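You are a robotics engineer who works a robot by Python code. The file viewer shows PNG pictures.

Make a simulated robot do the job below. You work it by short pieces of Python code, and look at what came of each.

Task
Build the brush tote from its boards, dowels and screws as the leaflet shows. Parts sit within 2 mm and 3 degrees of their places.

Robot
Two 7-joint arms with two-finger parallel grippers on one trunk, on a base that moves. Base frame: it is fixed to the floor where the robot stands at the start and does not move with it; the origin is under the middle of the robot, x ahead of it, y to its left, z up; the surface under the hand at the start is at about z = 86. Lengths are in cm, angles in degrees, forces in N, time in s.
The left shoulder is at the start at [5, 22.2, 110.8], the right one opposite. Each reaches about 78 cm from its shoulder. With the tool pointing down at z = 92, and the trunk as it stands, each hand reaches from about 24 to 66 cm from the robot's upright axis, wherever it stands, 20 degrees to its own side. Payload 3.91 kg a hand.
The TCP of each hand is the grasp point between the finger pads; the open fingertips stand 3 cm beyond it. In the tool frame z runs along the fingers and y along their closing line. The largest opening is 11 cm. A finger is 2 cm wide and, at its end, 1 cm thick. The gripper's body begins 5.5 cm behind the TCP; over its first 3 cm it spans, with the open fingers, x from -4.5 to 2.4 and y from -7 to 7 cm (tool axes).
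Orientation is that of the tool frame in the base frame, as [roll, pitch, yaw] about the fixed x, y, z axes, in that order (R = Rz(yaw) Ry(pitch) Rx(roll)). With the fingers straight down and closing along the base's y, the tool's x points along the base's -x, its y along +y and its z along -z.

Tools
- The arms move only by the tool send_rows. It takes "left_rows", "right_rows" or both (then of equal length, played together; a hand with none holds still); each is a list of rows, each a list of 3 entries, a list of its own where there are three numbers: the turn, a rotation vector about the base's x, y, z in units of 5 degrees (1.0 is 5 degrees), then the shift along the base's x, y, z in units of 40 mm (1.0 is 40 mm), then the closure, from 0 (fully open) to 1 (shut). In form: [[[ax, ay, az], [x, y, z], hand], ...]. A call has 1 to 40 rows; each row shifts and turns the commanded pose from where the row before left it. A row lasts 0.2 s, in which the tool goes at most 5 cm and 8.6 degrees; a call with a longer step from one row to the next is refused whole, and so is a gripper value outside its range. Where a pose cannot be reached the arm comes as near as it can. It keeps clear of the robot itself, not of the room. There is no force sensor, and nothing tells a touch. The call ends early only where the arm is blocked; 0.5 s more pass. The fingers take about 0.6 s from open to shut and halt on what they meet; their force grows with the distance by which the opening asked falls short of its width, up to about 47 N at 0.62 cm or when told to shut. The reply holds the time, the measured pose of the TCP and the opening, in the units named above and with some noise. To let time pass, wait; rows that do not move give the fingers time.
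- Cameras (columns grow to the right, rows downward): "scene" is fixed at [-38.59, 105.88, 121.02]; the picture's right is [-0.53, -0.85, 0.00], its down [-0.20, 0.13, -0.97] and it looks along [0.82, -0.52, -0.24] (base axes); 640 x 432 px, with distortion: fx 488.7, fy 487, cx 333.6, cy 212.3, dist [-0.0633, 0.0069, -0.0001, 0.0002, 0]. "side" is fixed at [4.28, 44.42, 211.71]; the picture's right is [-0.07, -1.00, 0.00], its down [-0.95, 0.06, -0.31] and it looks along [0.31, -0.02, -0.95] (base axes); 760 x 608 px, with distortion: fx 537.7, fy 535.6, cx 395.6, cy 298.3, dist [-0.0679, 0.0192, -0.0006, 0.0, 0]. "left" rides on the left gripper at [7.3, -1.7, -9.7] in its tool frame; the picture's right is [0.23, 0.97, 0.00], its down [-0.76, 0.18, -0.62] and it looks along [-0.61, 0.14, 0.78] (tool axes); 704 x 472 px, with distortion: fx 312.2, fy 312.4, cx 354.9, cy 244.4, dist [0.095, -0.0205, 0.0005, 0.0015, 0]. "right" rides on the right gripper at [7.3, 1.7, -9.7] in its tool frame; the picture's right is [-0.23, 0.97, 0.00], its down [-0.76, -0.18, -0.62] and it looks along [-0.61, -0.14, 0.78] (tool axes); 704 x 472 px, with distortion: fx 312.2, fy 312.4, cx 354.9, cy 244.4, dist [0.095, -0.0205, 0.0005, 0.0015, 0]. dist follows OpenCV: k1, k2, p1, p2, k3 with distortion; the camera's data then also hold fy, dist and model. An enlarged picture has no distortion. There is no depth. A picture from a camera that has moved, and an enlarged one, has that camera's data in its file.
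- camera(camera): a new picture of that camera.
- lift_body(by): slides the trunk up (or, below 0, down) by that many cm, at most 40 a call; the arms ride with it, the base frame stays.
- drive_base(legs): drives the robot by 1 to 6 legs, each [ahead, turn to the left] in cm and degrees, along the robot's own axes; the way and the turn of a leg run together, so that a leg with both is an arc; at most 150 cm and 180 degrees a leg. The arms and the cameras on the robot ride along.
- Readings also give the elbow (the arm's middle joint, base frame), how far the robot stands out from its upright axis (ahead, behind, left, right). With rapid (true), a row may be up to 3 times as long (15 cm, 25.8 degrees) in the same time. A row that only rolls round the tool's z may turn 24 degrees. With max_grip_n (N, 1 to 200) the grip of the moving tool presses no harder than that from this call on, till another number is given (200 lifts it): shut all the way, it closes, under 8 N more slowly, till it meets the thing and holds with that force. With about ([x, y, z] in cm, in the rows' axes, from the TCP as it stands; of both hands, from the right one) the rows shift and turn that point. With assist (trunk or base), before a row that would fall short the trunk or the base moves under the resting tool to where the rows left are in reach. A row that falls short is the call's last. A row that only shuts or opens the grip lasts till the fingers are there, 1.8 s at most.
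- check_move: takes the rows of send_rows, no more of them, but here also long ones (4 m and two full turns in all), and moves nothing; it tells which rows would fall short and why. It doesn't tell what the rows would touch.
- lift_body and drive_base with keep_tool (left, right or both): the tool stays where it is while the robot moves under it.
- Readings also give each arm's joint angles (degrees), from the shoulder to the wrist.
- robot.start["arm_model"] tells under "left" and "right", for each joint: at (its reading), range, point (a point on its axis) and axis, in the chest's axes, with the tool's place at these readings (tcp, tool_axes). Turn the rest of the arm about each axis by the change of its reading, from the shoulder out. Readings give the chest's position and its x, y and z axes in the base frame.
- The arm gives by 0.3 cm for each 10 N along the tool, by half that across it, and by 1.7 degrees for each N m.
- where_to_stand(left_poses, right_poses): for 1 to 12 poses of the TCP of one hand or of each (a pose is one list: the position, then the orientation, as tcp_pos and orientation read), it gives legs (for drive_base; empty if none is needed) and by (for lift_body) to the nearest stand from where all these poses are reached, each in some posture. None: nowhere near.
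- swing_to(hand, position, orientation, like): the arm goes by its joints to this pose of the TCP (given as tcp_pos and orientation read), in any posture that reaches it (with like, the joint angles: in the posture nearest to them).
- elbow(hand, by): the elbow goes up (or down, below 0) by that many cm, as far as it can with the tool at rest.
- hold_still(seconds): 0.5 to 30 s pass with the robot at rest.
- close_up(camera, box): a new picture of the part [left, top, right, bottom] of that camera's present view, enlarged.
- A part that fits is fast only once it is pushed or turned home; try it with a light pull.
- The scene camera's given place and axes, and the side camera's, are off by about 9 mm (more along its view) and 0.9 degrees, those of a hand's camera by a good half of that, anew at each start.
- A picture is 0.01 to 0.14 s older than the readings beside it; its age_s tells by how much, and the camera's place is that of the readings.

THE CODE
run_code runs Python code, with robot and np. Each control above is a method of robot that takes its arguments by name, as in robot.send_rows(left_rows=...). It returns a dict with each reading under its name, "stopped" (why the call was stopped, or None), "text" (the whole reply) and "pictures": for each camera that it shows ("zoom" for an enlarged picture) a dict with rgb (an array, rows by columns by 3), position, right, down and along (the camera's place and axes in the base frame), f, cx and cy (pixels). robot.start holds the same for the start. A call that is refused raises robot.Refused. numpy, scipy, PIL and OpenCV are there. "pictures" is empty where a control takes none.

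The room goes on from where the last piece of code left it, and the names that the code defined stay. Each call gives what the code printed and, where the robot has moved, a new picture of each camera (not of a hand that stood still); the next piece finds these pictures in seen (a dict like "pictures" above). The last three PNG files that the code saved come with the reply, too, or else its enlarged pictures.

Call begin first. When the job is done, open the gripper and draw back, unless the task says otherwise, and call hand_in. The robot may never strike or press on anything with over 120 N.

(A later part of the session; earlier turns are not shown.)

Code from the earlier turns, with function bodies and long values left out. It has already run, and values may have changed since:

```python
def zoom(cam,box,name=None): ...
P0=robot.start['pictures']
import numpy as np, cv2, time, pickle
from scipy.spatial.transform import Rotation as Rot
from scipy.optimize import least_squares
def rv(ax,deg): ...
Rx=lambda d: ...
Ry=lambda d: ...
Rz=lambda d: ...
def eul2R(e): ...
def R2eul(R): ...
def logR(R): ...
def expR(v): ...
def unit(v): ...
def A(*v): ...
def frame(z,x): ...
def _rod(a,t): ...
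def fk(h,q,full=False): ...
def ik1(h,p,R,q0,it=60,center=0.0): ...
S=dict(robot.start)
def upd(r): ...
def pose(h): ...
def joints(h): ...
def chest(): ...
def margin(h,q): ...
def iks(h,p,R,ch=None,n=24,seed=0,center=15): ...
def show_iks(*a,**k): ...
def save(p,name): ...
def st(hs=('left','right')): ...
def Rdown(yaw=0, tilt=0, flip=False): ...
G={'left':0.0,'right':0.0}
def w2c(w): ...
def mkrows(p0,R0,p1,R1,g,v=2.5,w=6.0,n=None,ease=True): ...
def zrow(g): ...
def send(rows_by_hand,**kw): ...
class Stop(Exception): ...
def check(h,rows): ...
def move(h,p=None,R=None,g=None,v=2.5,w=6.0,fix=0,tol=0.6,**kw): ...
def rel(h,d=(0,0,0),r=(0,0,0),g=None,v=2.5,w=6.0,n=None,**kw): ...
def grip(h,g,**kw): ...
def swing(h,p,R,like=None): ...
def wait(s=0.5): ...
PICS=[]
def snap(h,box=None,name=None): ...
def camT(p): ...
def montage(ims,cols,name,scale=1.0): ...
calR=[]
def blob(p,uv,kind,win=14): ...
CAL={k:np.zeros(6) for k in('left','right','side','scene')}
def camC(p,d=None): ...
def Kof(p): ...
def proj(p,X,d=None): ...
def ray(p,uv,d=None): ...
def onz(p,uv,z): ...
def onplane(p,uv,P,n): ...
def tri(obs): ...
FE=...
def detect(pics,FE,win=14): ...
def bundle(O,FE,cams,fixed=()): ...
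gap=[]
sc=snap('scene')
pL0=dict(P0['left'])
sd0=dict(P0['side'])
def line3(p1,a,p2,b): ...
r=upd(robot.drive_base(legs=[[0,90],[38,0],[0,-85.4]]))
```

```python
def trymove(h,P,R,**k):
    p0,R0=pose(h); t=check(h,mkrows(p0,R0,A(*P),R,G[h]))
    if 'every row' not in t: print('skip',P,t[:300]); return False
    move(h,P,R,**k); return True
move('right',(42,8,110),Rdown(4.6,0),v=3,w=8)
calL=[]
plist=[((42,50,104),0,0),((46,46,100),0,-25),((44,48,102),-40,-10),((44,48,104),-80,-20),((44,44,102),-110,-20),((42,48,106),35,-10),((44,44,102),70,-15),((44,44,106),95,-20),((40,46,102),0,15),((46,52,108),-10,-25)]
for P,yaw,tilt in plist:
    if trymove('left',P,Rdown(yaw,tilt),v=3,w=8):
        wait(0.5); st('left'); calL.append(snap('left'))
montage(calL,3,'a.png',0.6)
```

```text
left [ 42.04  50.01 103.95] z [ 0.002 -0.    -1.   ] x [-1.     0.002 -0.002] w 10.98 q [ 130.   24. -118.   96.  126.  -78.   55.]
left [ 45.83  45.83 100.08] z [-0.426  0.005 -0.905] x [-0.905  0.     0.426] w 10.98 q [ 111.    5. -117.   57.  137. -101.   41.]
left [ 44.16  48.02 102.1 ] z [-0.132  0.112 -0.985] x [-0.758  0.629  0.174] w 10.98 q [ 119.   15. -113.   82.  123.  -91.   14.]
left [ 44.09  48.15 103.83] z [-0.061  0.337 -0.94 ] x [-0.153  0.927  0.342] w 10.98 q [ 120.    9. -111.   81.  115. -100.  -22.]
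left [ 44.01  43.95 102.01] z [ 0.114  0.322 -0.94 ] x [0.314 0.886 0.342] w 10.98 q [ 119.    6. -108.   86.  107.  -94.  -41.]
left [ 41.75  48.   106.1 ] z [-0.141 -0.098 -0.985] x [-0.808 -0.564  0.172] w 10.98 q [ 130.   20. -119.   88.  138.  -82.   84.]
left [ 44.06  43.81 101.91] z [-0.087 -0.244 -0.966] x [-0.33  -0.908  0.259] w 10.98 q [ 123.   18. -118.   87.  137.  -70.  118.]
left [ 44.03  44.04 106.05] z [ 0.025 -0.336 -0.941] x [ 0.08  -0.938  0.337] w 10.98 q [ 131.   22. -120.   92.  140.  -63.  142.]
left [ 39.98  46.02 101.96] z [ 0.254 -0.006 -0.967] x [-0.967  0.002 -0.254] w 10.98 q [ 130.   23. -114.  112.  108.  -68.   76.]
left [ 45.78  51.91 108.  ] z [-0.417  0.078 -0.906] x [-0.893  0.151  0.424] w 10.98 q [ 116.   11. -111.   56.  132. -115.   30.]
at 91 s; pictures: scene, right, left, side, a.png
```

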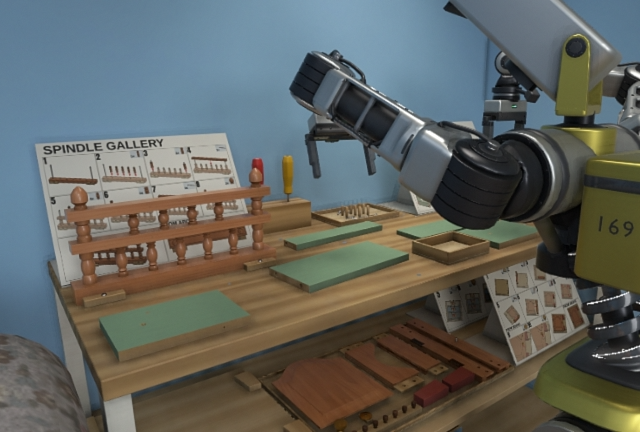

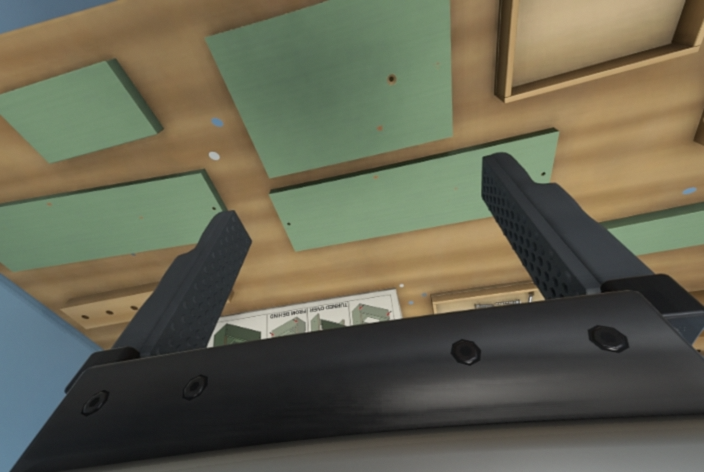

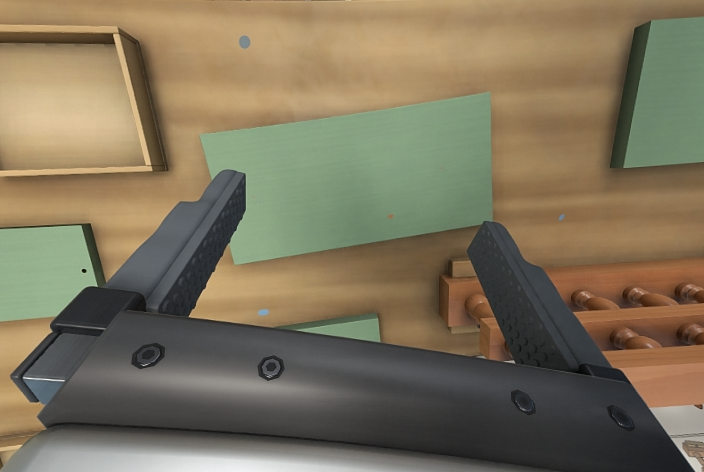

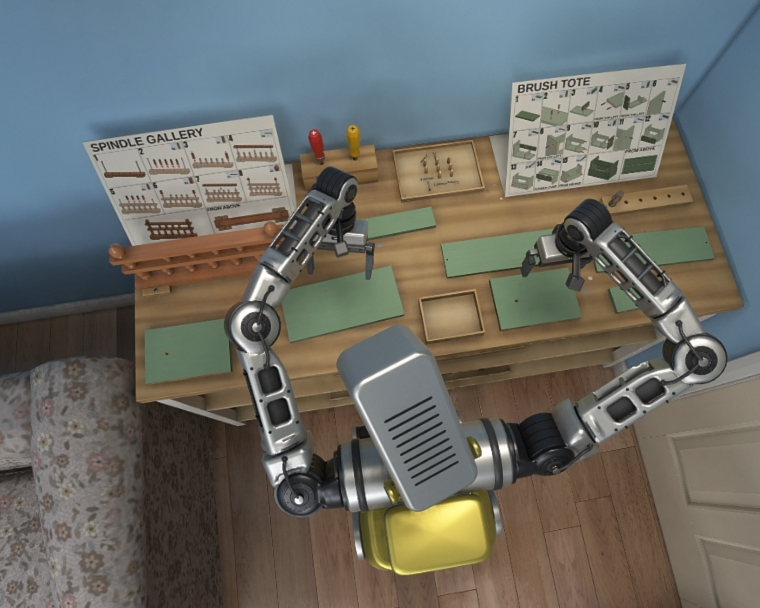

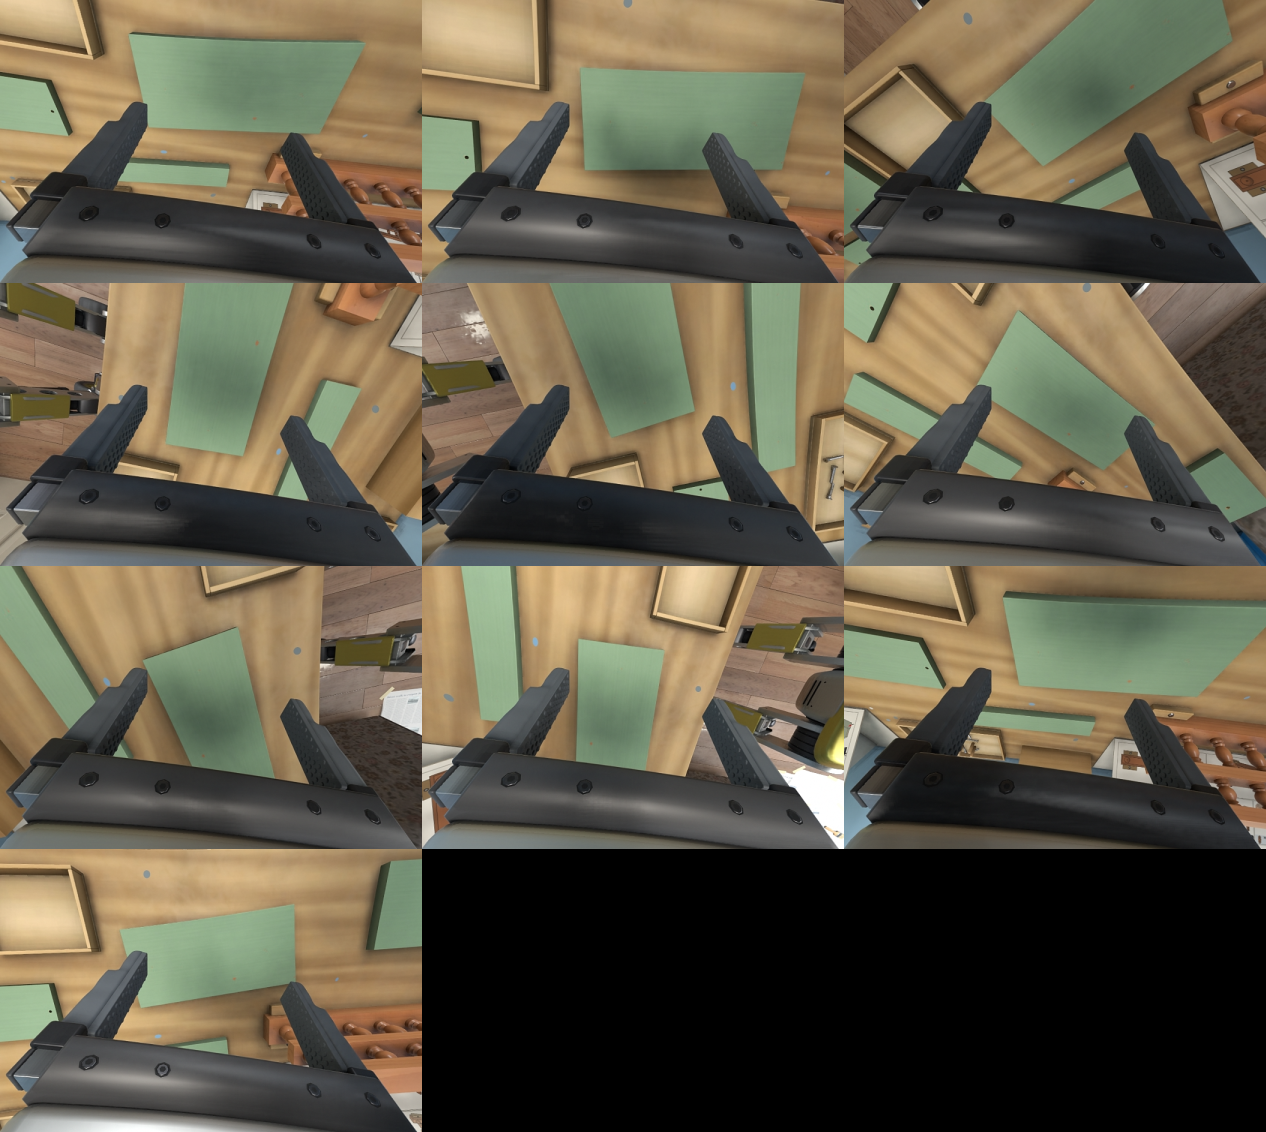

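```python
q=calL[-1]
F2={'g1':('blue',onz(q,(244,42),86.2)[0]),'b2':('blue',onz(q,(263,312),86.2)[0]),'b3':('blue',onz(q,(561,217),86.2)[0]),'oBase':('orange',onz(q,(391,216),87.8)[0]),'s1b':('dark',onz(q,(84,270),87.4)[0])}
F2['g4']=('blue',onz(calL[3],(375/.6,(409-283)/.6),86.2)[0])
def handmask(p):
    # True where the open gripper hides the view
    m=np.zeros((472,704),np.uint8)
    if p['cam']=='left': poly=[(0,350),(85,280),(170,196),(215,162),(255,165),(255,220),(205,308),(500,345),(460,248),(480,212),(510,218),(555,265),(620,360),(704,420),(704,472),(0,472)]
    else: poly=[(0,440),(85,345),(170,250),(215,203),(242,203),(260,240),(222,338),(528,292),(474,198),(474,150),(512,145),(565,178),(650,268),(704,285),(704,472),(0,472)]
    cv2.fillPoly(m,[np.array(poly,np.int32)],1); return m>0
def detect(pics,FE,win=14):
    O=[]
    for p in pics:
        hm=handmask(p)
        for k,(kind,X) in FE.items():
            uv=proj(p,X)[0]
            if not(6<uv[0]<697 and 6<uv[1]<465): continue
            b=blob(p,uv,kind,win)
            if b is not None and not hm[int(b[1]),int(b[0])]: O.append((p,k,b))
    return O
for w in (20,14,10):
    OL=detect(calL,F2,w); OL,e=bundle(OL,F2,['left']); print(CAL['left'],len(OL))
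for p in calL: print(p['id'],[(k,e[i].round(1).tolist()) for i,(pp,k,uv) in enumerate(OL) if pp is p])
for k in F2: print(k,F2[k][1])
move('left',(36,80,110),Rdown(4.6,0),v=3,w=8)
calR2=[]
for P,yaw,tilt in [((44,36,106),10,-25),((44,44,104),70,-20),((44,42,106),100,-20),((42,44,104),-50,-10),((44,42,106),-90,-20),((40,44,104),0,0)]:
    if trymove('right',P,Rdown(yaw,tilt),v=3,w=8):
        wait(0.5); st('right'); calR2.append(snap('right'))
F3=dict(F2); O2=detect(calR2,F3,12)
for k in F3:
    ob=[(p,uv) for p,kk,uv in O2 if kk==k]
    if len(ob)>=2:
        X,d=tri(ob); print(k,X,X-F2[k][1],d)
```

```text
[-0.187 -0.441 -0.4    0.426 -1.058  0.418] 26
[-0.169 -0.415 -0.425  0.395 -1.078  0.395] 33
[-0.17  -0.414 -0.426  0.395 -1.077  0.395] 33
16 [('b2', [-0.4, -0.1]), ('b3', [0.7, 0.0]), ('oBase', [-0.4, -0.1]), ('s1b', [-0.2, 0.2]), ('g4', [-0.0, 0.0])]
17 [('b3', [-0.4, -0.2]), ('s1b', [0.2, -0.4])]
18 [('g1', [0.4, 0.2]), ('b2', [0.3, -0.6]), ('oBase', [-0.1, -0.8])]
19 [('b2', [0.3, 0.3]), ('oBase', [0.0, -0.1]), ('g4', [0.0, 0.1])]
20 [('b2', [0.0, 1.7])]
21 [('b3', [0.3, 0.5]), ('oBase', [-0.5, -0.2]), ('s1b', [-1.0, -0.3])]
22 [('g1', [1.7, -1.0]), ('oBase', [0.1, 0.1])]
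23 [('g1', [-0.2, 0.6]), ('b2', [-0.4, 0.5]), ('oBase', [-0.9, 0.8]), ('g4', [0.0, -0.0])]
24 [('b2', [0.1, -0.1]), ('b3', [-0.2, 0.1]), ('oBase', [-0.3, 0.1]), ('s1b', [0.6, 0.1]), ('g4', [0.1, -0.1])]
25 [('g1', [0.0, 0.2]), ('b2', [0.1, -0.3]), ('b3', [-0.3, 0.1]), ('oBase', [-0.1, -0.0]), ('s1b', [1.1, -0.1])]
g1 [31.833 42.864 86.233]
b2 [59.007 43.112 85.885]
b3 [47.646 76.896 86.08 ]
oBase [47.419 57.115 87.618]
s1b [53.436 26.606 87.04 ]
g4 [70.111 55.249 85.758]
right [ 43.96  36.01 105.99] z [-0.414 -0.075 -0.907] x [-0.893 -0.161  0.421] w 10.99 q [ 119.    8. -116.   64.  142. -104.   44.]
right [ 43.97  43.9  104.07] z [-0.118 -0.321 -0.94 ] x [-0.323 -0.882  0.342] w 10.99 q [ 117.  -10. -111.   56.  124. -105.   -6.]
right [ 44.05  42.06 106.03] z [ 0.059 -0.337 -0.94 ] x [ 0.162 -0.926  0.342] w 10.99 q [ 121.   -4. -108.   69.  116. -102.  -30.]
right [ 41.96  43.97 103.98] z [-0.113  0.134 -0.985] x [-0.634  0.753  0.175] w 10.99 q [ 125.    8. -115.   82.  138.  -75.  114.]
right [ 44.    42.07 105.92] z [-0.005  0.347 -0.938] x [-0.003  0.938  0.347] w 10.99 q [ 129.   18. -117.   90.  138.  -61.  150.]
right [ 40.07  43.93 103.95] z [ 0.003  0.002 -1.   ] x [-1.     0.005 -0.003] w 10.99 q [ 122.    7. -106.   87.  123.  -82.   78.]
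g1 [31.93  43.053 86.423] [0.097 0.189 0.19 ] [0.051 0.048 0.039 0.066]
b2 [58.732 43.286 86.467] [-0.276  0.174  0.582] [0.1   0.084 0.027]
oBase [46.504 54.336 92.409] [-0.915 -2.779  4.791] [0.034 0.034]
s1b [53.729 26.721 86.784] [ 0.294  0.115 -0.256] [0.021 0.021]
at 112 s; pictures: scene, right, left, side
```

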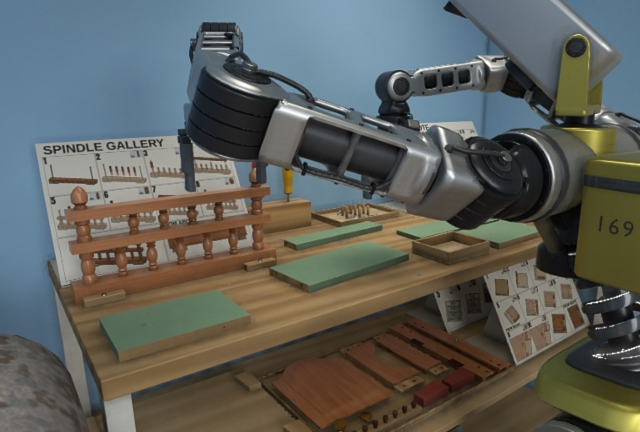

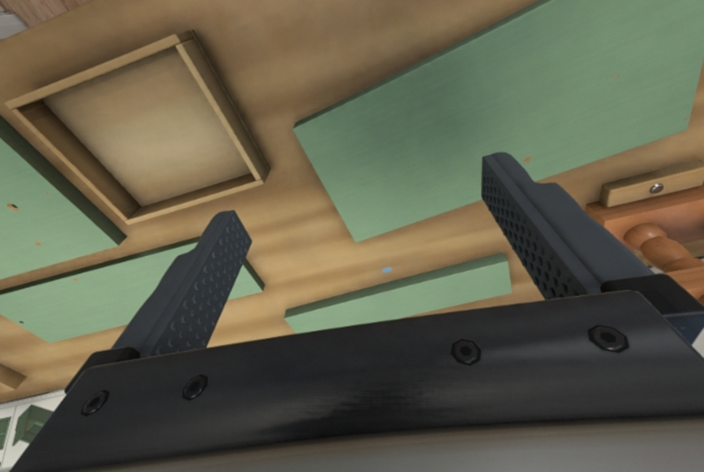

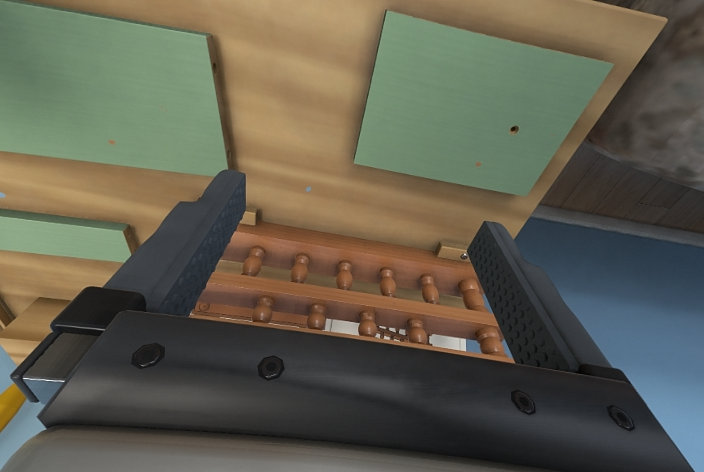

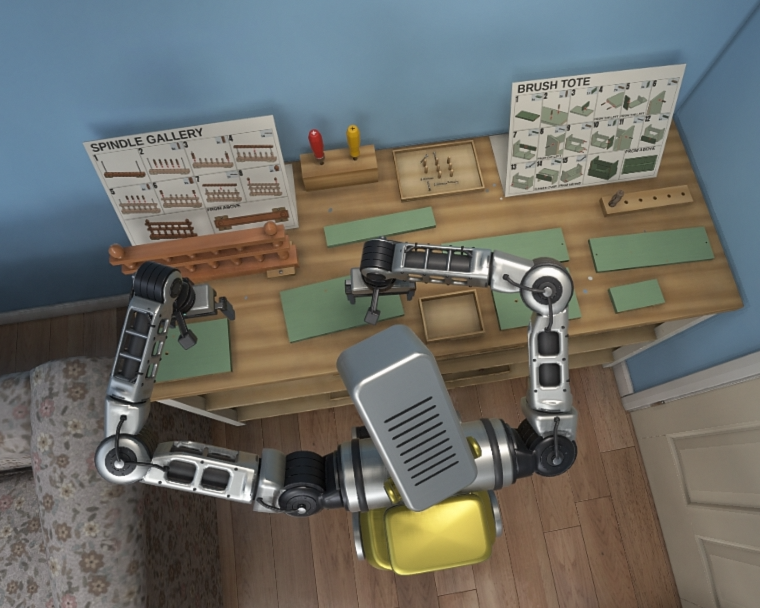

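```python
lib5 = r'''
from scipy.ndimage import map_coordinates
BOXE=[]
for ax in range(3):
    o=[i for i in range(3) if i!=ax]
    for s0 in(-1,1):
        for s1 in(-1,1): BOXE.append((ax,o,s0,s1))
def box_samples(p,c,R,dim,step_px=8,mode='all',end=0.06):
    # unit-box coordinates of points on the edges that face the camera
    o,_=camC(p); ol=R.T@(o-c); h=np.array(dim)/2; out=[]
    for ei,(ax,oo,s0,s1) in enumerate(BOXE):
        v0=s0*ol[oo[0]]>h[oo[0]]; v1=s1*ol[oo[1]]>h[oo[1]]
        if not(v0 or v1): continue
        if mode=='sil' and v0 and v1: continue
        a=np.zeros(3); a[oo[0]]=s0; a[oo[1]]=s1; t=np.linspace(-1+end,1-end,400); U=np.tile(a,(400,1)); U[:,ax]=t
        X=c+(U*h)@R.T; oc,Rc=camC(p); C=(X-oc)@Rc
        ok=(C[:,2]>1)&(np.hypot(C[:,0],C[:,1])<1.45*C[:,2])
        if ok.sum()<2: continue
        U=U[ok]; uv=proj(p,X[ok]); s=np.r_[0,np.cumsum(np.linalg.norm(np.diff(uv,axis=0),axis=1))]
        idx=np.unique(np.searchsorted(s,np.arange(0,s[-1],step_px)))
        for i in idx: out.append((ei,U[i],v0 and v1))
    return out
def box_hit(o,X,c,R,dim,eps=0.05):
    ol=R.T@(o-c); D=(X-o)@R; h=np.array(dim)/2-eps
    with np.errstate(divide='ignore',invalid='ignore'):
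        t1=(-h-ol)/D; t2=(h-ol)/D
    tn=np.minimum(t1,t2).max(1); tf=np.maximum(t1,t2).min(1)
    return (tn<tf)&(tn<0.999)&(tf>0)
def grip_boxes(h,P,R,w):
    B=[(P+R@A(-1.05,0,-10.5),R,(7.3,14.6,10.4))]
    for s in(-1,1):
        B.append((P+R@A(0,s*(w/2+0.55),0.3),R,(2.4,1.5,5.8))); B.append((P+R@A(0,s*(w/2+0.85),-2.6),R,(2.6,2.1,6.0))); B.append((P+R@A(0,s*(w/2+0.9),-5.2),R,(3.4,2.8,2.0)))
    return B
def occl(p):
    B=[]
    for h in('left','right'): B+=grip_boxes(h,*p['tcp'][h],p['w'][h])
    return B
def edge_obs(p,c,R,dim,rng=5,step_px=8,mode='all',others=(),edges=None,thr=6,green=False):
    S_=box_samples(p,c,R,dim,step_px,mode)
    if edges is not None: S_=[s for s in S_ if s[0] in edges]
    if not S_: return None
    h=np.array(dim)/2; U=np.array([s[1] for s in S_]); E=np.array([s[0] for s in S_]); crease=np.array([s[2] for s in S_])
    X=c+(U*h)@R.T; T=np.array([R[:,BOXE[e][0]] for e in E])
    uv=proj(p,X); t=proj(p,X+0.02*T)-uv; t/=np.linalg.norm(t,axis=1)[:,None]; n=np.c_[-t[:,1],t[:,0]]
    im=np.asarray(p['rgb']).astype(np.float32); H,W=im.shape[:2]; o,_=camC(p)
    ok=(uv[:,0]>rng+3)&(uv[:,0]<W-rng-4)&(uv[:,1]>rng+3)&(uv[:,1]<H-rng-4)
    for B in list(others)+occl(p):
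        if not np.all(abs(B[1].T@(o-B[0]))<np.array(B[2])/2): ok&=~box_hit(o,X,*B)
    if not ok.any(): return None
    U,E,uv,t,n,crease=U[ok],E[ok],uv[ok],t[ok],n[ok],crease[ok]
    s=np.arange(-rng-2,rng+2.01,0.25); prof=0
    for k in(-2,-1,0,1,2):
        P=uv[:,None,:]+s[None,:,None]*n[:,None,:]+k*t[:,None,:]
        prof=prof+np.stack([map_coordinates(im[...,ch],[P[...,1],P[...,0]],order=1,mode='nearest') for ch in range(3)],-1)/5
    from scipy.ndimage import gaussian_filter1d
    sg=3.0*max(1,p['f']/700)**0.5
    g=gaussian_filter1d(prof,sg,axis=1,order=1,mode='nearest')*4
    mag=np.linalg.norm(g,axis=2)
    if green:
        gr=(prof[...,1]-prof[...,0])/(prof.sum(2)+10)*600
        m2=abs(gaussian_filter1d(gr,sg,axis=1,order=1,mode='nearest')*4); mag=np.where(crease[:,None],mag,m2)
    mag=mag[:,8:-8]; s=s[8:-8]
    i=(mag*np.exp(-0.5*(s/(1.2*rng))**2)).argmax(1); ar=np.arange(len(i))
    for _ in range(4):
        ic=np.clip(i,1,len(s)-2); i=np.where(mag[ar,ic+1]>mag[ar,ic],ic+1,np.where(mag[ar,ic-1]>mag[ar,ic],ic-1,ic))
    good=(i>0)&(i<len(s)-1)&(mag[ar,i]>thr); i=np.clip(i,1,len(s)-2)
    a,b,cc=mag[ar,i-1],mag[ar,i],mag[ar,i+1]; d=s[i]+0.25*np.clip(0.5*(a-cc)/(a-2*b+cc-1e-9),-1,1)
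    if not good.any(): return None
    return dict(p=p,U=U[good],E=E[good],uv=(uv+n*d[:,None])[good],n=n[good])
def edge_res(ob,c,R,dim,d=None,p=None):
    return ((proj(p or ob['p'],c+(ob['U']*np.array(dim)/2)@R.T,d)-ob['uv'])*ob['n']).sum(1)
def draw_box(im,p,c,R,dim,col=(255,0,0),sc=1):
    for e,U,_ in box_samples(p,c,R,dim,5/sc,end=0):
        uv=(proj(p,c+R@(U*np.array(dim)/2))[0]+0.5)*sc-0.5
        if 0<=uv[0]<im.shape[1]-1 and 0<=uv[1]<im.shape[0]-1: im[int(round(uv[1])),int(round(uv[0]))]=col
    return im
def view(p,boxes=(),pts=(),obs=(),sc=1):
    im=np.asarray(p['rgb']).astype(np.uint8).copy()
    if sc!=1: im=cv2.resize(im,None,fx=sc,fy=sc,interpolation=cv2.INTER_CUBIC)
    for B in boxes: draw_box(im,p,*B,sc=sc)
    for ob in obs:
        if ob and ob['p'] is p:
            for uv in ob['uv']: cv2.circle(im,tuple(int(round(x)) for x in (uv+0.5)*sc-0.5),1,(0,0,255),-1)
    if len(pts):
        for uv in proj(p,pts):
            if abs(uv).max()<5000: cv2.drawMarker(im,tuple(int(round(x)) for x in (uv+0.5)*sc-0.5),(255,0,255),cv2.MARKER_CROSS,9,1)
    return im
'''
open('lib5.py','w').write(lib5); exec(lib5)
def box_from(p,uvs,z,T):
    X=onz(p,uvs,z); ex=(X[1]-X[0])+(X[2]-X[3]); ey=(X[3]-X[0])+(X[2]-X[1])
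    yaw=np.degrees(np.arctan2(ex[1],ex[0])); c=X.mean(0)-A(0,0,T/2)
    return [c,Rz(yaw),A(np.linalg.norm(ex)/2,np.linalg.norm(ey)/2,T)]
BX={}
BX['base']=box_from(calL[-1],[(491,92),(201,133),(235,264),(492,224)],87.8,1.6)
sd=snap('side')
BX['handle']=box_from(sd0,[(328,245),(437,226),(433,208),(324,227)],87.8,1.6)
BX['endB']=box_from(calR[-1],[(630,27),(368,75),(380,222),(620,200)],87.8,1.6)
BX['div']=box_from(calR[-1],[(270,89),(145,111),(163,179),(281,160)],87.8,1.6)
BX['slat2']=box_from(calR[-1],[(307,208),(20,224),(39,304),(312,293)],87.4,1.2)
BX['slat1']=box_from(sd0,[(447,276),(568,258),(561,228),(441,245)],87.4,1.2)
BX['endA']=box_from(sd0,[(146,381),(230,370),(228,319),(146,331)],87.8,1.6)
for k,b in BX.items(): print(k,b[0],R2eul(b[1])[2].round(1),b[2])
montage([view(p,BX.values()) for p in (calL[0],calL[3],calR2[0],calR2[-1])],2,'a.png')
```

```text
base [44.04  53.529 87.   ] -80.6 [27.751 12.956  1.6  ]
handle [64.023 44.272 87.   ] -82.8 [28.14   5.168  1.6  ]
endB [41.642  6.707 87.   ] -85.7 [19.948 12.995  1.6  ]
div [ 40.455 -18.666  87.   ] -82.8 [12.403  6.308  1.6  ]
slat2 [ 52.594 -25.457  86.8  ] -87.4 [30.922  8.894  1.2  ]
slat1 [55.259 13.595 86.8  ] -84.8 [31.14   8.403  1.2  ]
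endA [34.849 91.964 87.   ] -85.4 [19.97  12.402  1.6  ]
at 112 s; pictures: a.png
```

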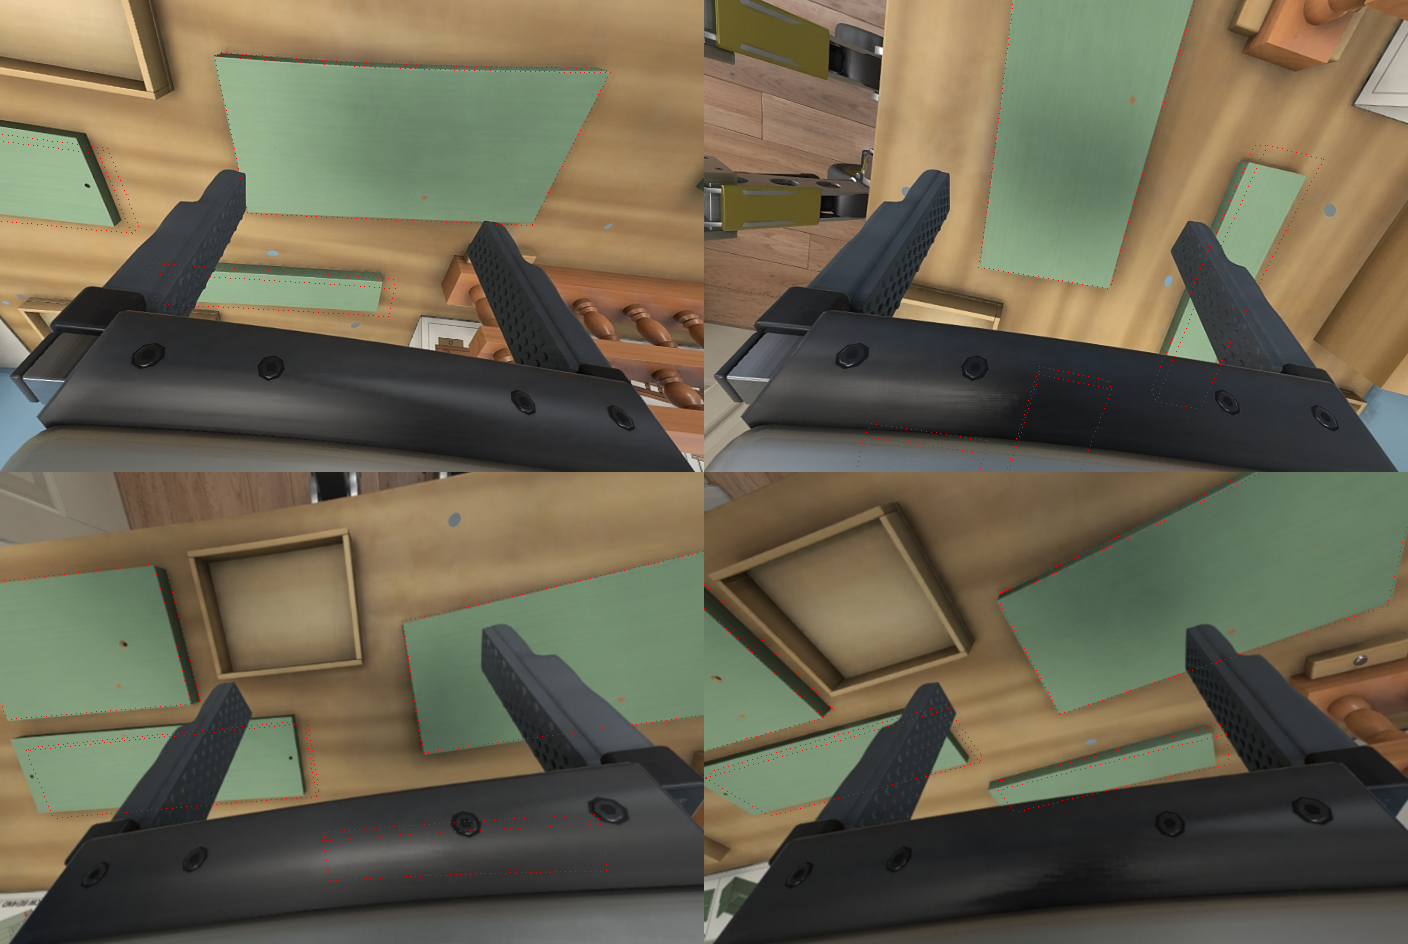

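```python
pA=snap('left')
BX['endA']=box_from(pA,[(613,64),(386,10),(355,163),(526,195)],87.8,1.6)
BX['slat1'][0]+=A(-1.0,-1.5,0); BX['handle'][0]+=A(-1.0,-1.6,0)
ALL=calR+calL+calR2+[pA]
for p in ALL:
    o,R=camT(p); P,Rt=p['tcp'][p['cam']]
ZT=86.2
def kinp(p,k):
    # picture with the tool pose corrected: k = 3 shift, 3 turn (base axes), 7 joint offsets
    h=p['cam']; P,Rt=p['tcp'][h]; o,R=camT(p)
    if 'J' not in p:
        pc,Rc,pts,axs=fk(h,p['q'][h],True); Rb=Rz(np.degrees(np.arctan2(*(Rt@Rc.T)[[1,0],0])))
        p['J']=(Rb@np.cross(axs,pc-pts).T*np.pi/180,Rb@axs.T)
    dP=k[:3]+p['J'][0]@k[6:]; dR=expR(k[3:6]+p['J'][1]@k[6:])
    q=dict(p); q['position']=P+dP+dR@(o-P); R=dR@R; q['right'],q['down'],q['along']=R.T
    return q
FA={**FE,**F2}
def gfit(pics,OB,OF,sig,verbose=True):
    bk=list(BX); fk_=list(FA); 
    x0=np.r_[CAL['left'],CAL['right'],np.zeros(26),ZT,np.concatenate([[b[0][0],b[0][1],R2eul(b[1])[2],*b[2]] for b in BX.values()]),np.concatenate([FA[k][1] for k in fk_])]
    def unpack(x):
        D={'left':x[:6],'right':x[6:12]}; K={'left':x[12:25],'right':x[25:38]}; zt=x[38]; B={}
        for i,k in enumerate(bk):
            y=x[39+6*i:45+6*i]; B[k]=[A(y[0],y[1],zt+y[5]/2),Rz(y[2]),y[3:6]]
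        o=39+6*len(bk); F={k:x[o+3*i:o+3*i+3] for i,k in enumerate(fk_)}
        return D,K,zt,B,F
    def res(x,split=False):
        D,K,zt,B,F=unpack(x); Q={p['id']:kinp(p,K[p['cam']]) for p in pics}; r=[]; ids=[]
        for k,ob in OB:
            p=ob['p']; r.append(0.5*edge_res(ob,*B[k],d=D[p['cam']],p=Q[p['id']])); ids.append(p['id'])
        for p,k,uv in OF: r.append(proj(Q[p['id']],F[k],D[p['cam']])[0]-uv); ids.append(p['id'])
        if split: return r,ids
        r.append(np.r_[K['left']/sig,K['right']/sig]); r.append((x-x0)*0.01)
        r.append(np.array([(F[k][2]-zt)*20 for k in('blue','white','g1','b2','b3','g4')]))
        return np.concatenate(r)
    s_=least_squares(res,x0,loss='soft_l1',f_scale=0.3,max_nfev=15,x_scale='jac')
    r,ids=res(s_.x,True)
    if verbose: print('cost %.1f'%s_.cost,'median edge px %.2f'%(2*np.median(abs(np.concatenate(r[:len(OB)])))),'dots %.2f'%np.median(abs(np.concatenate(r[len(OB):]))))
    return unpack(s_.x)
def gather(pics,rng):
    OB=[]
    for p in pics:
        for k,b in BX.items():
            ob=edge_obs(p,*b,rng=rng,step_px=14,others=[v for kk,v in BX.items() if kk!=k],green=True)
            if ob is not None and len(ob['U'])>3: OB.append((k,ob))
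    return OB
t0=time.time()
OF=detect(ALL,FA,10)
tiny=np.ones(13)*1e-3
for rng in(8,4):
    OB=gather(ALL,rng); D,K,zt,B,F=gfit(ALL,OB,OF,tiny); BX.update(B)
OB=gather(ALL,3)
for name,sig in(('none',tiny),('shift',np.r_[[.3]*3,[1e-3]*10]),('shift+turn',np.r_[[.3]*3,[.5]*3,[1e-3]*7]),('joints',np.r_[[1e-3]*6,[.5]*7]),('all',np.r_[[.3]*3,[.5]*3,[.5]*7])):
    print(name); D,K,zt,B,F=gfit(ALL,OB,OF,sig); print(D,K,zt,time.time()-t0)
for k,b in B.items(): print(k,b[0],R2eul(b[1])[2].round(1),b[2])
```

```text
cost 176.9 median edge px 0.44 dots 0.36
cost 161.7 median edge px 0.44 dots 0.35
none
cost 157.3 median edge px 0.42 dots 0.36
{'left': array([-0.179, -0.51 , -0.398,  0.203, -0.982,  0.183]), 'right': array([ 0.158, -0.282,  0.021, -0.434, -0.442,  0.098])} {'left': array([ 0.,  0.,  0.,  0., -0.,  0.,  0.,  0., -0., -0., -0., -0.,  0.]), 'right': array([-0., -0., -0., -0.,  0., -0., -0., -0., -0.,  0.,  0.,  0.,  0.])} 86.28823285598457 381.5805468559265
shift
cost 136.5 median edge px 0.36 dots 0.33
{'left': array([-0.202, -0.626, -0.302,  0.133, -0.987,  0.22 ]), 'right': array([ 0.144, -0.227, -0.073, -0.431, -0.404,  0.132])} {'left': array([-0.004,  0.05 ,  0.145, -0.   , -0.   ,  0.   , -0.   ,  0.   ,  0.   , -0.   ,  0.   , -0.   ,  0.   ]), 'right': array([ 0.004, -0.05 , -0.145,  0.   , -0.   ,  0.   , -0.   , -0.   , -0.   , -0.   ,  0.   ,  0.   , -0.   ])} 86.24016533395896 507.80933904647827
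shift+turn
cost 134.6 median edge px 0.38 dots 0.31
{'left': array([-0.175, -0.504, -0.316,  0.33 , -1.053,  0.359]), 'right': array([ 0.107, -0.269, -0.083, -0.501, -0.335,  0.119])} {'left': array([-0.035,  0.049,  0.118,  0.033, -0.16 ,  0.186,  0.   ,  0.   ,  0.   , -0.   , -0.   , -0.   , -0.   ]), 'right': array([-0.006, -0.03 , -0.14 , -0.002, -0.11 , -0.042, -0.   , -0.   , -0.   , -0.   ,  0.   ,  0.   ,  0.   ])} 86.2387377359038 620.0423526763916
joints
cost 131.0 median edge px 0.33 dots 0.30
{'left': array([-0.166, -0.488, -0.347,  0.313, -1.075,  0.243]), 'right': array([ 0.082, -0.288, -0.015, -0.489, -0.278,  0.067])} {'left': array([ 0.   ,  0.   , -0.   ,  0.   , -0.   ,  0.   ,  0.035, -0.042,  0.051, -0.034, -0.039, -0.102,  0.135]), 'right': array([-0.   , -0.   ,  0.   ,  0.   , -0.   , -0.   , -0.045,  0.016, -0.143, -0.02 ,  0.041,  0.073,  0.046])} 86.21920148660634 718.0848612785339
all
cost 122.6 median edge px 0.33 dots 0.28
{'left': array([-0.173, -0.499, -0.339,  0.321, -1.073,  0.349]), 'right': array([ 0.097, -0.272, -0.021, -0.452, -0.293,  0.027])} {'left': array([-0.009,  0.053,  0.024,  0.033, -0.183,  0.155,  0.001, -0.015,  0.071, -0.003, -0.008, -0.087,  0.051]), 'right': array([-0.019, -0.014, -0.004,  0.089, -0.154, -0.036, -0.049, -0.005, -0.154, -0.001,  0.048,  0.08 ,  0.05 ])} 86.20069907209863 846.4329025745392
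base [44.018 53.551 86.92 ] -80.1 [27.966 12.976  1.438]
handle [63.732 42.891 86.9  ] -82.4 [27.878  5.47   1.398]
endB [41.671  6.613 86.93 ] -85.5 [20.06  13.045  1.458]
div [ 40.37  -18.819  86.902] -83.2 [12.523  6.394  1.403]
slat2 [ 52.62  -25.646  86.713] -87.7 [31.178  9.053  1.024]
slat1 [54.484 12.104 86.706] -86.0 [31.248  9.06   1.011]
endA [34.927 90.591 86.924] -85.5 [20.03  13.041  1.447]
at 112 s; pictures: none, as the robot has not moved
```

```python
import os; print(os.cpu_count())
CAL.update(D); KIN=K; ZT=zt; BX.update(B)
for k in F: FA[k]=(FA[k][0],F[k])
lib6 = r'''
def expR(v):
    v=np.radians(np.asarray(v,float)); t=np.sqrt(v@v)
    return np.eye(3) if t<1e-12 else _rod(v/t,t)
def rv(ax,deg): return _rod(unit(ax),np.radians(deg))
def rawpose(h): return np.array(S[h+'_tcp_pos'],float),eul2R(S[h+'_orientation'])
def kcorr(h,q,Rt):
    k=KIN[h]; pc,Rc,pts,axs=fk(h,q,True); M=Rt@Rc.T; Rb=Rz(np.degrees(np.arctan2(M[1,0],M[0,0])))
    return k[:3]+Rb@np.cross(axs,pc-pts).T@k[6:]*np.pi/180,expR(k[3:6]+Rb@axs.T@k[6:])
def pose(h):
    P,Rt=rawpose(h); dP,dR=kcorr(h,joints(h),Rt); return P+dP,dR@Rt
def finish(p):
    o,R=camT(p); h=p['cam']
    if h in KIN:
        P,Rt=p['raw'][h]; dP,dR=kcorr(h,p['q'][h],Rt); o=P+dP+dR@(o-P); R=dR@R
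    d=CAL[h]; p['o']=o+R@d[:3]; p['R']=R@expR(d[3:]); return p
def snap(h,box=None,name=None):
    r=robot.camera(camera=h) if box is None else robot.close_up(camera=h,box=[int(round(b)) for b in box])
    p=dict(r['pictures'][h if box is None else 'zoom']); p['cam']=h; p['box']=box; hs=('left','right')
    p['raw']={k:rawpose(k) for k in hs}; p['tcp']={k:pose(k) for k in hs}; p['q']={k:joints(k) for k in hs}; p['w']={k:S[k+'_grip_width'] for k in hs}
    p['id']=len(PICS); PICS.append(p); finish(p)
    if name: save(p,name)
    return p
def camC(p,d=None): return p['o'],p['R']
def zbox(h,X,size):
    # box in the plain picture round a world point, size px wide
    p=snap(h); uv=proj(p,X).mean(0); H,W=p['rgb'].shape[:2]; sx=size/2; sy=sx*H/W
    u=np.clip(uv[0],sx,W-sx); v=np.clip(uv[1],sy,H-sy); return [u-sx,v-sy,u+sx,v+sy]
def zat(h,X,size=160,name=None): return snap(h,zbox(h,X,size),name)
'''
open('lib6.py','w').write(lib6); exec(lib6)
for p in PICS:
    p['raw']=p['tcp']; finish(p)
    p['tcp']={h:(lambda c,P,Rt:(P+c[0],c[1]@Rt))(kcorr(h,p['q'][h],p['raw'][h][1]),*p['raw'][h]) for h in('left','right')}
MOUNT={}
for h in('left','right'):
    L=[(p['tcp'][h][1].T@(p['o']-p['tcp'][h][0]),p['tcp'][h][1].T@p['R']) for p in PICS if p['cam']==h]
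    MOUNT[h]=(np.mean([l[0] for l in L],0),Rot.from_matrix([l[1] for l in L]).mean().as_matrix()); print(h,MOUNT[h],np.std([l[0] for l in L],0))
def toolpic(p):
    q=dict(p); q['o'],q['R']=MOUNT[p['cam']]; return q
FP={}
ims=[]
for h in('left','right'):
    FP[h,'open']=snap(h); grip(h,1.0); print(S[h+'_grip_width']); FP[h,'shut']=snap(h); 
    z=snap(h,[260,130,480,340]); FP[h,'shutz']=z
    ims.append(view(toolpic(z),[(A(0,0.5,0),np.eye(3),A(2,1,6)),(A(0,-0.5,0),np.eye(3),A(2,1,6))]))
montage(ims,2,'a.png')
```

```text
2
left (array([ 7.852, -2.039, -9.725]), array([[ 0.211, -0.767, -0.607],
       [ 0.978,  0.172,  0.122],
       [ 0.01 , -0.619,  0.786]])) [0.064 0.094 0.079]
right (array([ 7.508,  1.833, -9.7  ]), array([[-0.231, -0.757, -0.612],
       [ 0.973, -0.177, -0.148],
       [ 0.004, -0.629,  0.777]])) [0.087 0.094 0.089]
0.0
0.0
at 114 s; pictures: scene, right, left, side, a.png
```

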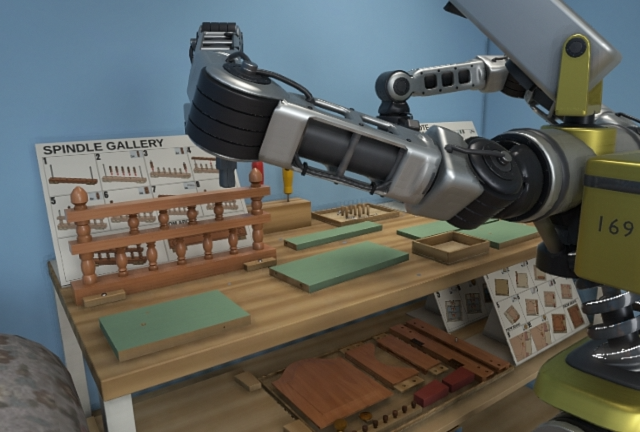

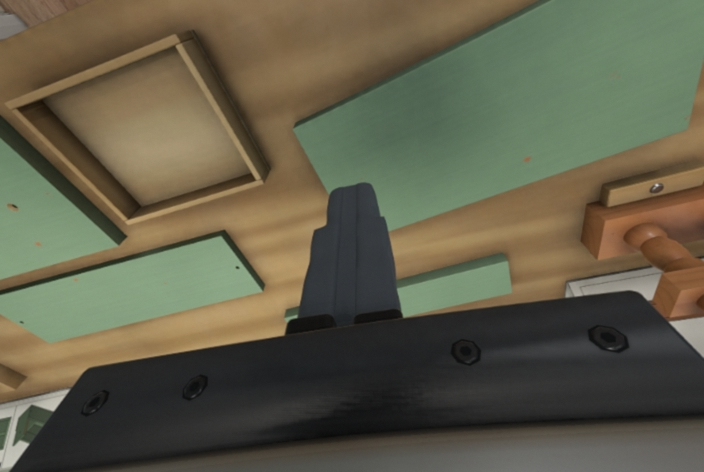

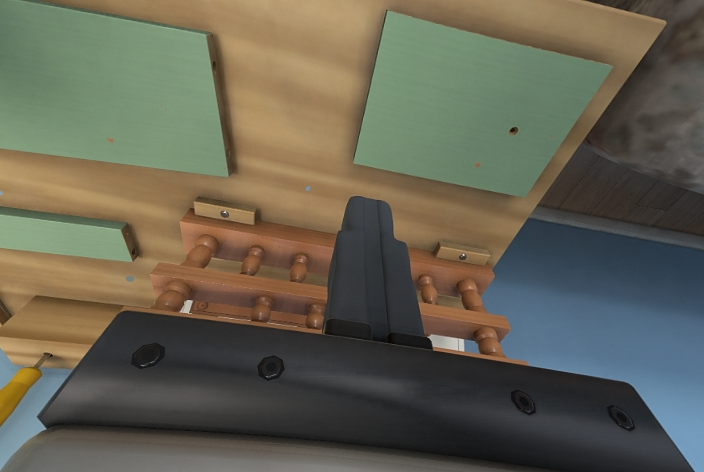

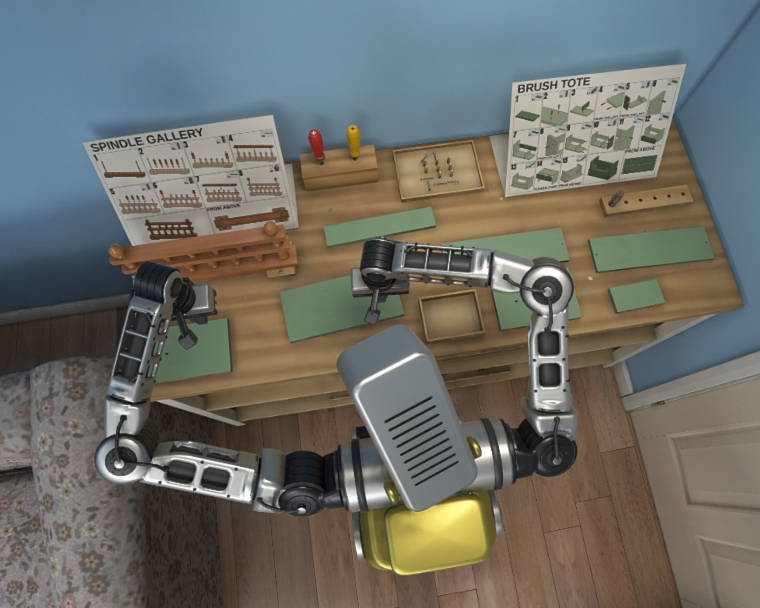

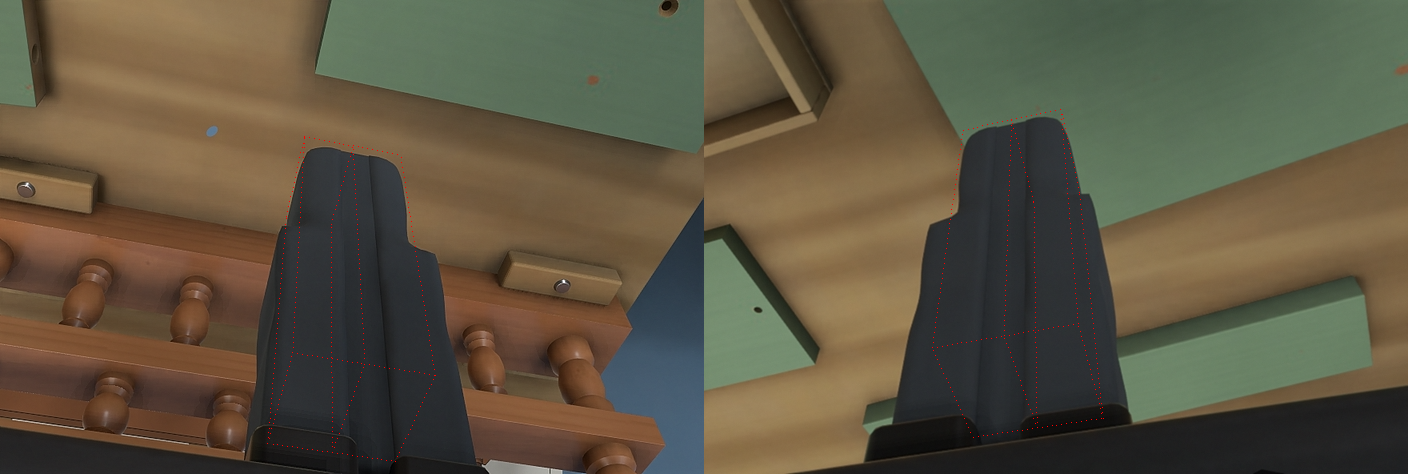

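```python
h='right'; cum=np.zeros(3); out=[]
for d in [(0,0,0),(1,0,0),(0,-1,0),(0,0,1),(0.1,0,0),(0.1,0,0),(0.1,0,0),(0,-0.05,0),(0,-0.05,0),(-3,0,0),(0,-6,0),(1.7,7.1,-1)]:
    rel(h,d); cum+=d; p=snap(h); a=rawpose(h)[0]-cum; b=p['position']-cum
    wait(0.5); p2=snap(h)
    out.append(np.r_[a,b,p2['position']-cum,logR(camT(p2)[1]@camT(FP['right','shut'])[1].T)])
out=np.array(out); print(out-out[0]*np.r_[np.ones(9),0,0,0])
```

```text
[[ 0.     0.     0.     0.     0.     0.     0.     0.     0.    -0.002 -0.006  0.003]
 [ 0.04   0.03   0.14  -0.03   0.06  -0.02  -0.05   0.05  -0.02   0.078 -0.113  0.031]
 [-0.05   0.     0.12  -0.06   0.02  -0.02  -0.06   0.23  -0.07   0.007 -0.007 -0.045]
 [ 0.03   0.03   0.17   0.01   0.15   0.    -0.02   0.12   0.     0.026  0.031  0.057]
 [-0.03   0.11   0.15   0.03   0.23   0.12   0.01   0.24   0.11   0.039 -0.004  0.04 ]
 [ 0.01   0.07   0.11  -0.02   0.19   0.11   0.07   0.11   0.03   0.063  0.038  0.009]
 [-0.04  -0.05   0.21  -0.07   0.     0.1   -0.07  -0.01   0.09   0.036  0.036  0.12 ]
 [-0.03  -0.01   0.2   -0.07   0.04   0.09  -0.07   0.05   0.09   0.036  0.027  0.127]
 [-0.04   0.04   0.21  -0.08   0.1    0.09  -0.08   0.1    0.09   0.031  0.026  0.133]
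 [-0.08  -0.12   0.06   0.01   0.02   0.07   0.06   0.02   0.09   0.06  -0.003 -0.006]
 [ 0.04  -0.07   0.07  -0.14   0.07   0.06  -0.1    0.11   0.03   0.123  0.006 -0.013]
 [ 0.01  -0.02   0.06   0.08   0.08  -0.03   0.08   0.08  -0.04   0.103 -0.071  0.06 ]]
at 127 s; pictures: scene, side
```

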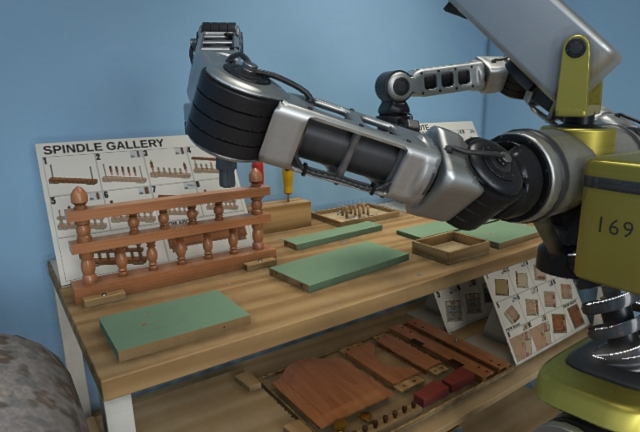

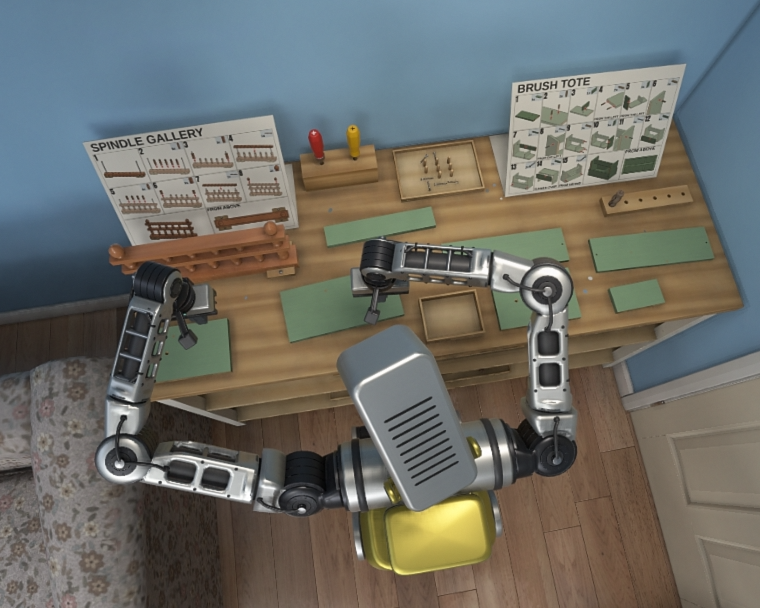

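```python
ps=PICS[-24:]
steps=[(0,0,0),(1,0,0),(0,-1,0),(0,0,1),(0.1,0,0),(0.1,0,0),(0.1,0,0),(0,-0.05,0),(0,-0.05,0),(-3,0,0),(0,-6,0),(1.7,7.1,-1)]
cums=np.cumsum(np.array(steps,float),0)
def fit_shift(p,boxes,rng=3):
    OBS=[(b,edge_obs(p,*b,rng=rng,step_px=8,green=True,others=[x for x in boxes if x is not b])) for b in boxes]; OBS=[o for o in OBS if o[1] is not None]
    def res(x):
        q=dict(p); q['o']=p['o']+x[:3]
        return np.concatenate([edge_res(ob,*b,p=q) for b,ob in OBS])
    r=least_squares(res,np.zeros(3),loss='soft_l1',f_scale=0.4); return r.x
t0=time.time(); rows=[]
for i,p in enumerate(ps):
    x=fit_shift(p,[BX[k] for k in('base','endB','handle','slat1')]); true=p['o']+x
    rows.append(np.r_[-x,true-cums[i//2],p['tcp']['right'][0]-true])
rows=np.array(rows); print(time.time()-t0); print('cam reading err | true-cmd | tcp reading err'); print(rows-rows.mean(0)); print(rows.std(0))
```

```text
2.1272284984588623
cam reading err | true-cmd | tcp reading err
[[ 0.026 -0.137 -0.008 -0.002  0.05  -0.032  0.015 -0.053 -0.09 ]
 [ 0.028 -0.136 -0.009 -0.004  0.049 -0.032  0.017 -0.052 -0.09 ]
 [ 0.038  0.027 -0.034 -0.045 -0.054 -0.029  0.098  0.081  0.046]
 [ 0.042  0.028 -0.036 -0.068 -0.065 -0.026  0.111  0.092  0.043]
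 [-0.026 -0.106 -0.033 -0.011  0.039 -0.029 -0.028 -0.042  0.026]
 [-0.046  0.019 -0.125  0.009  0.124  0.013 -0.058 -0.088 -0.016]
 [ 0.001 -0.003 -0.076  0.033  0.067  0.035  0.01  -0.039  0.012]
 [ 0.006  0.005 -0.066 -0.002  0.029  0.024  0.005 -0.041  0.023]
 [ 0.019  0.094  0.037  0.036  0.05   0.041 -0.053  0.059 -0.014]
 [ 0.017  0.102  0.048  0.018  0.052  0.02  -0.045  0.056 -0.013]
 [ 0.018  0.095  0.045 -0.014  0.01   0.023  0.037  0.059 -0.036]
 [ 0.074  0.038 -0.043  0.02  -0.014  0.031  0.013  0.072 -0.054]
 [-0.041 -0.03   0.034 -0.005 -0.056  0.024 -0.022  0.004  0.063]
 [-0.056 -0.024  0.038  0.01  -0.072  0.01  -0.027  0.01   0.066]
 [-0.051 -0.026  0.038  0.005 -0.02   0.01  -0.022  0.008  0.066]
 [-0.051 -0.014  0.038  0.005 -0.022  0.01  -0.032  0.01   0.076]
 [-0.055 -0.023  0.034 -0.001  0.037  0.015 -0.026  0.002  0.072]
 [-0.058 -0.022  0.038  0.001  0.036  0.01  -0.029  0.013  0.076]
 [ 0.034 -0.021  0.067  0.003 -0.044 -0.035 -0.07  -0.077 -0.025]
 [ 0.034 -0.03   0.075  0.052 -0.035 -0.022 -0.09  -0.076 -0.028]
 [-0.079  0.057  0.003 -0.042 -0.07   0.024  0.083  0.001 -0.074]
 [-0.077  0.063  0.005 -0.004 -0.036 -0.009  0.065 -0.013 -0.082]
 [ 0.096  0.026 -0.037  0.008 -0.033 -0.034  0.015  0.01  -0.028]
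 [ 0.105  0.019 -0.036 -0.002 -0.025 -0.045  0.034  0.003 -0.018]]
[0.052 0.062 0.049 0.025 0.051 0.026 0.051 0.05  0.054]
at 127 s; pictures: none, as the robot has not moved
```

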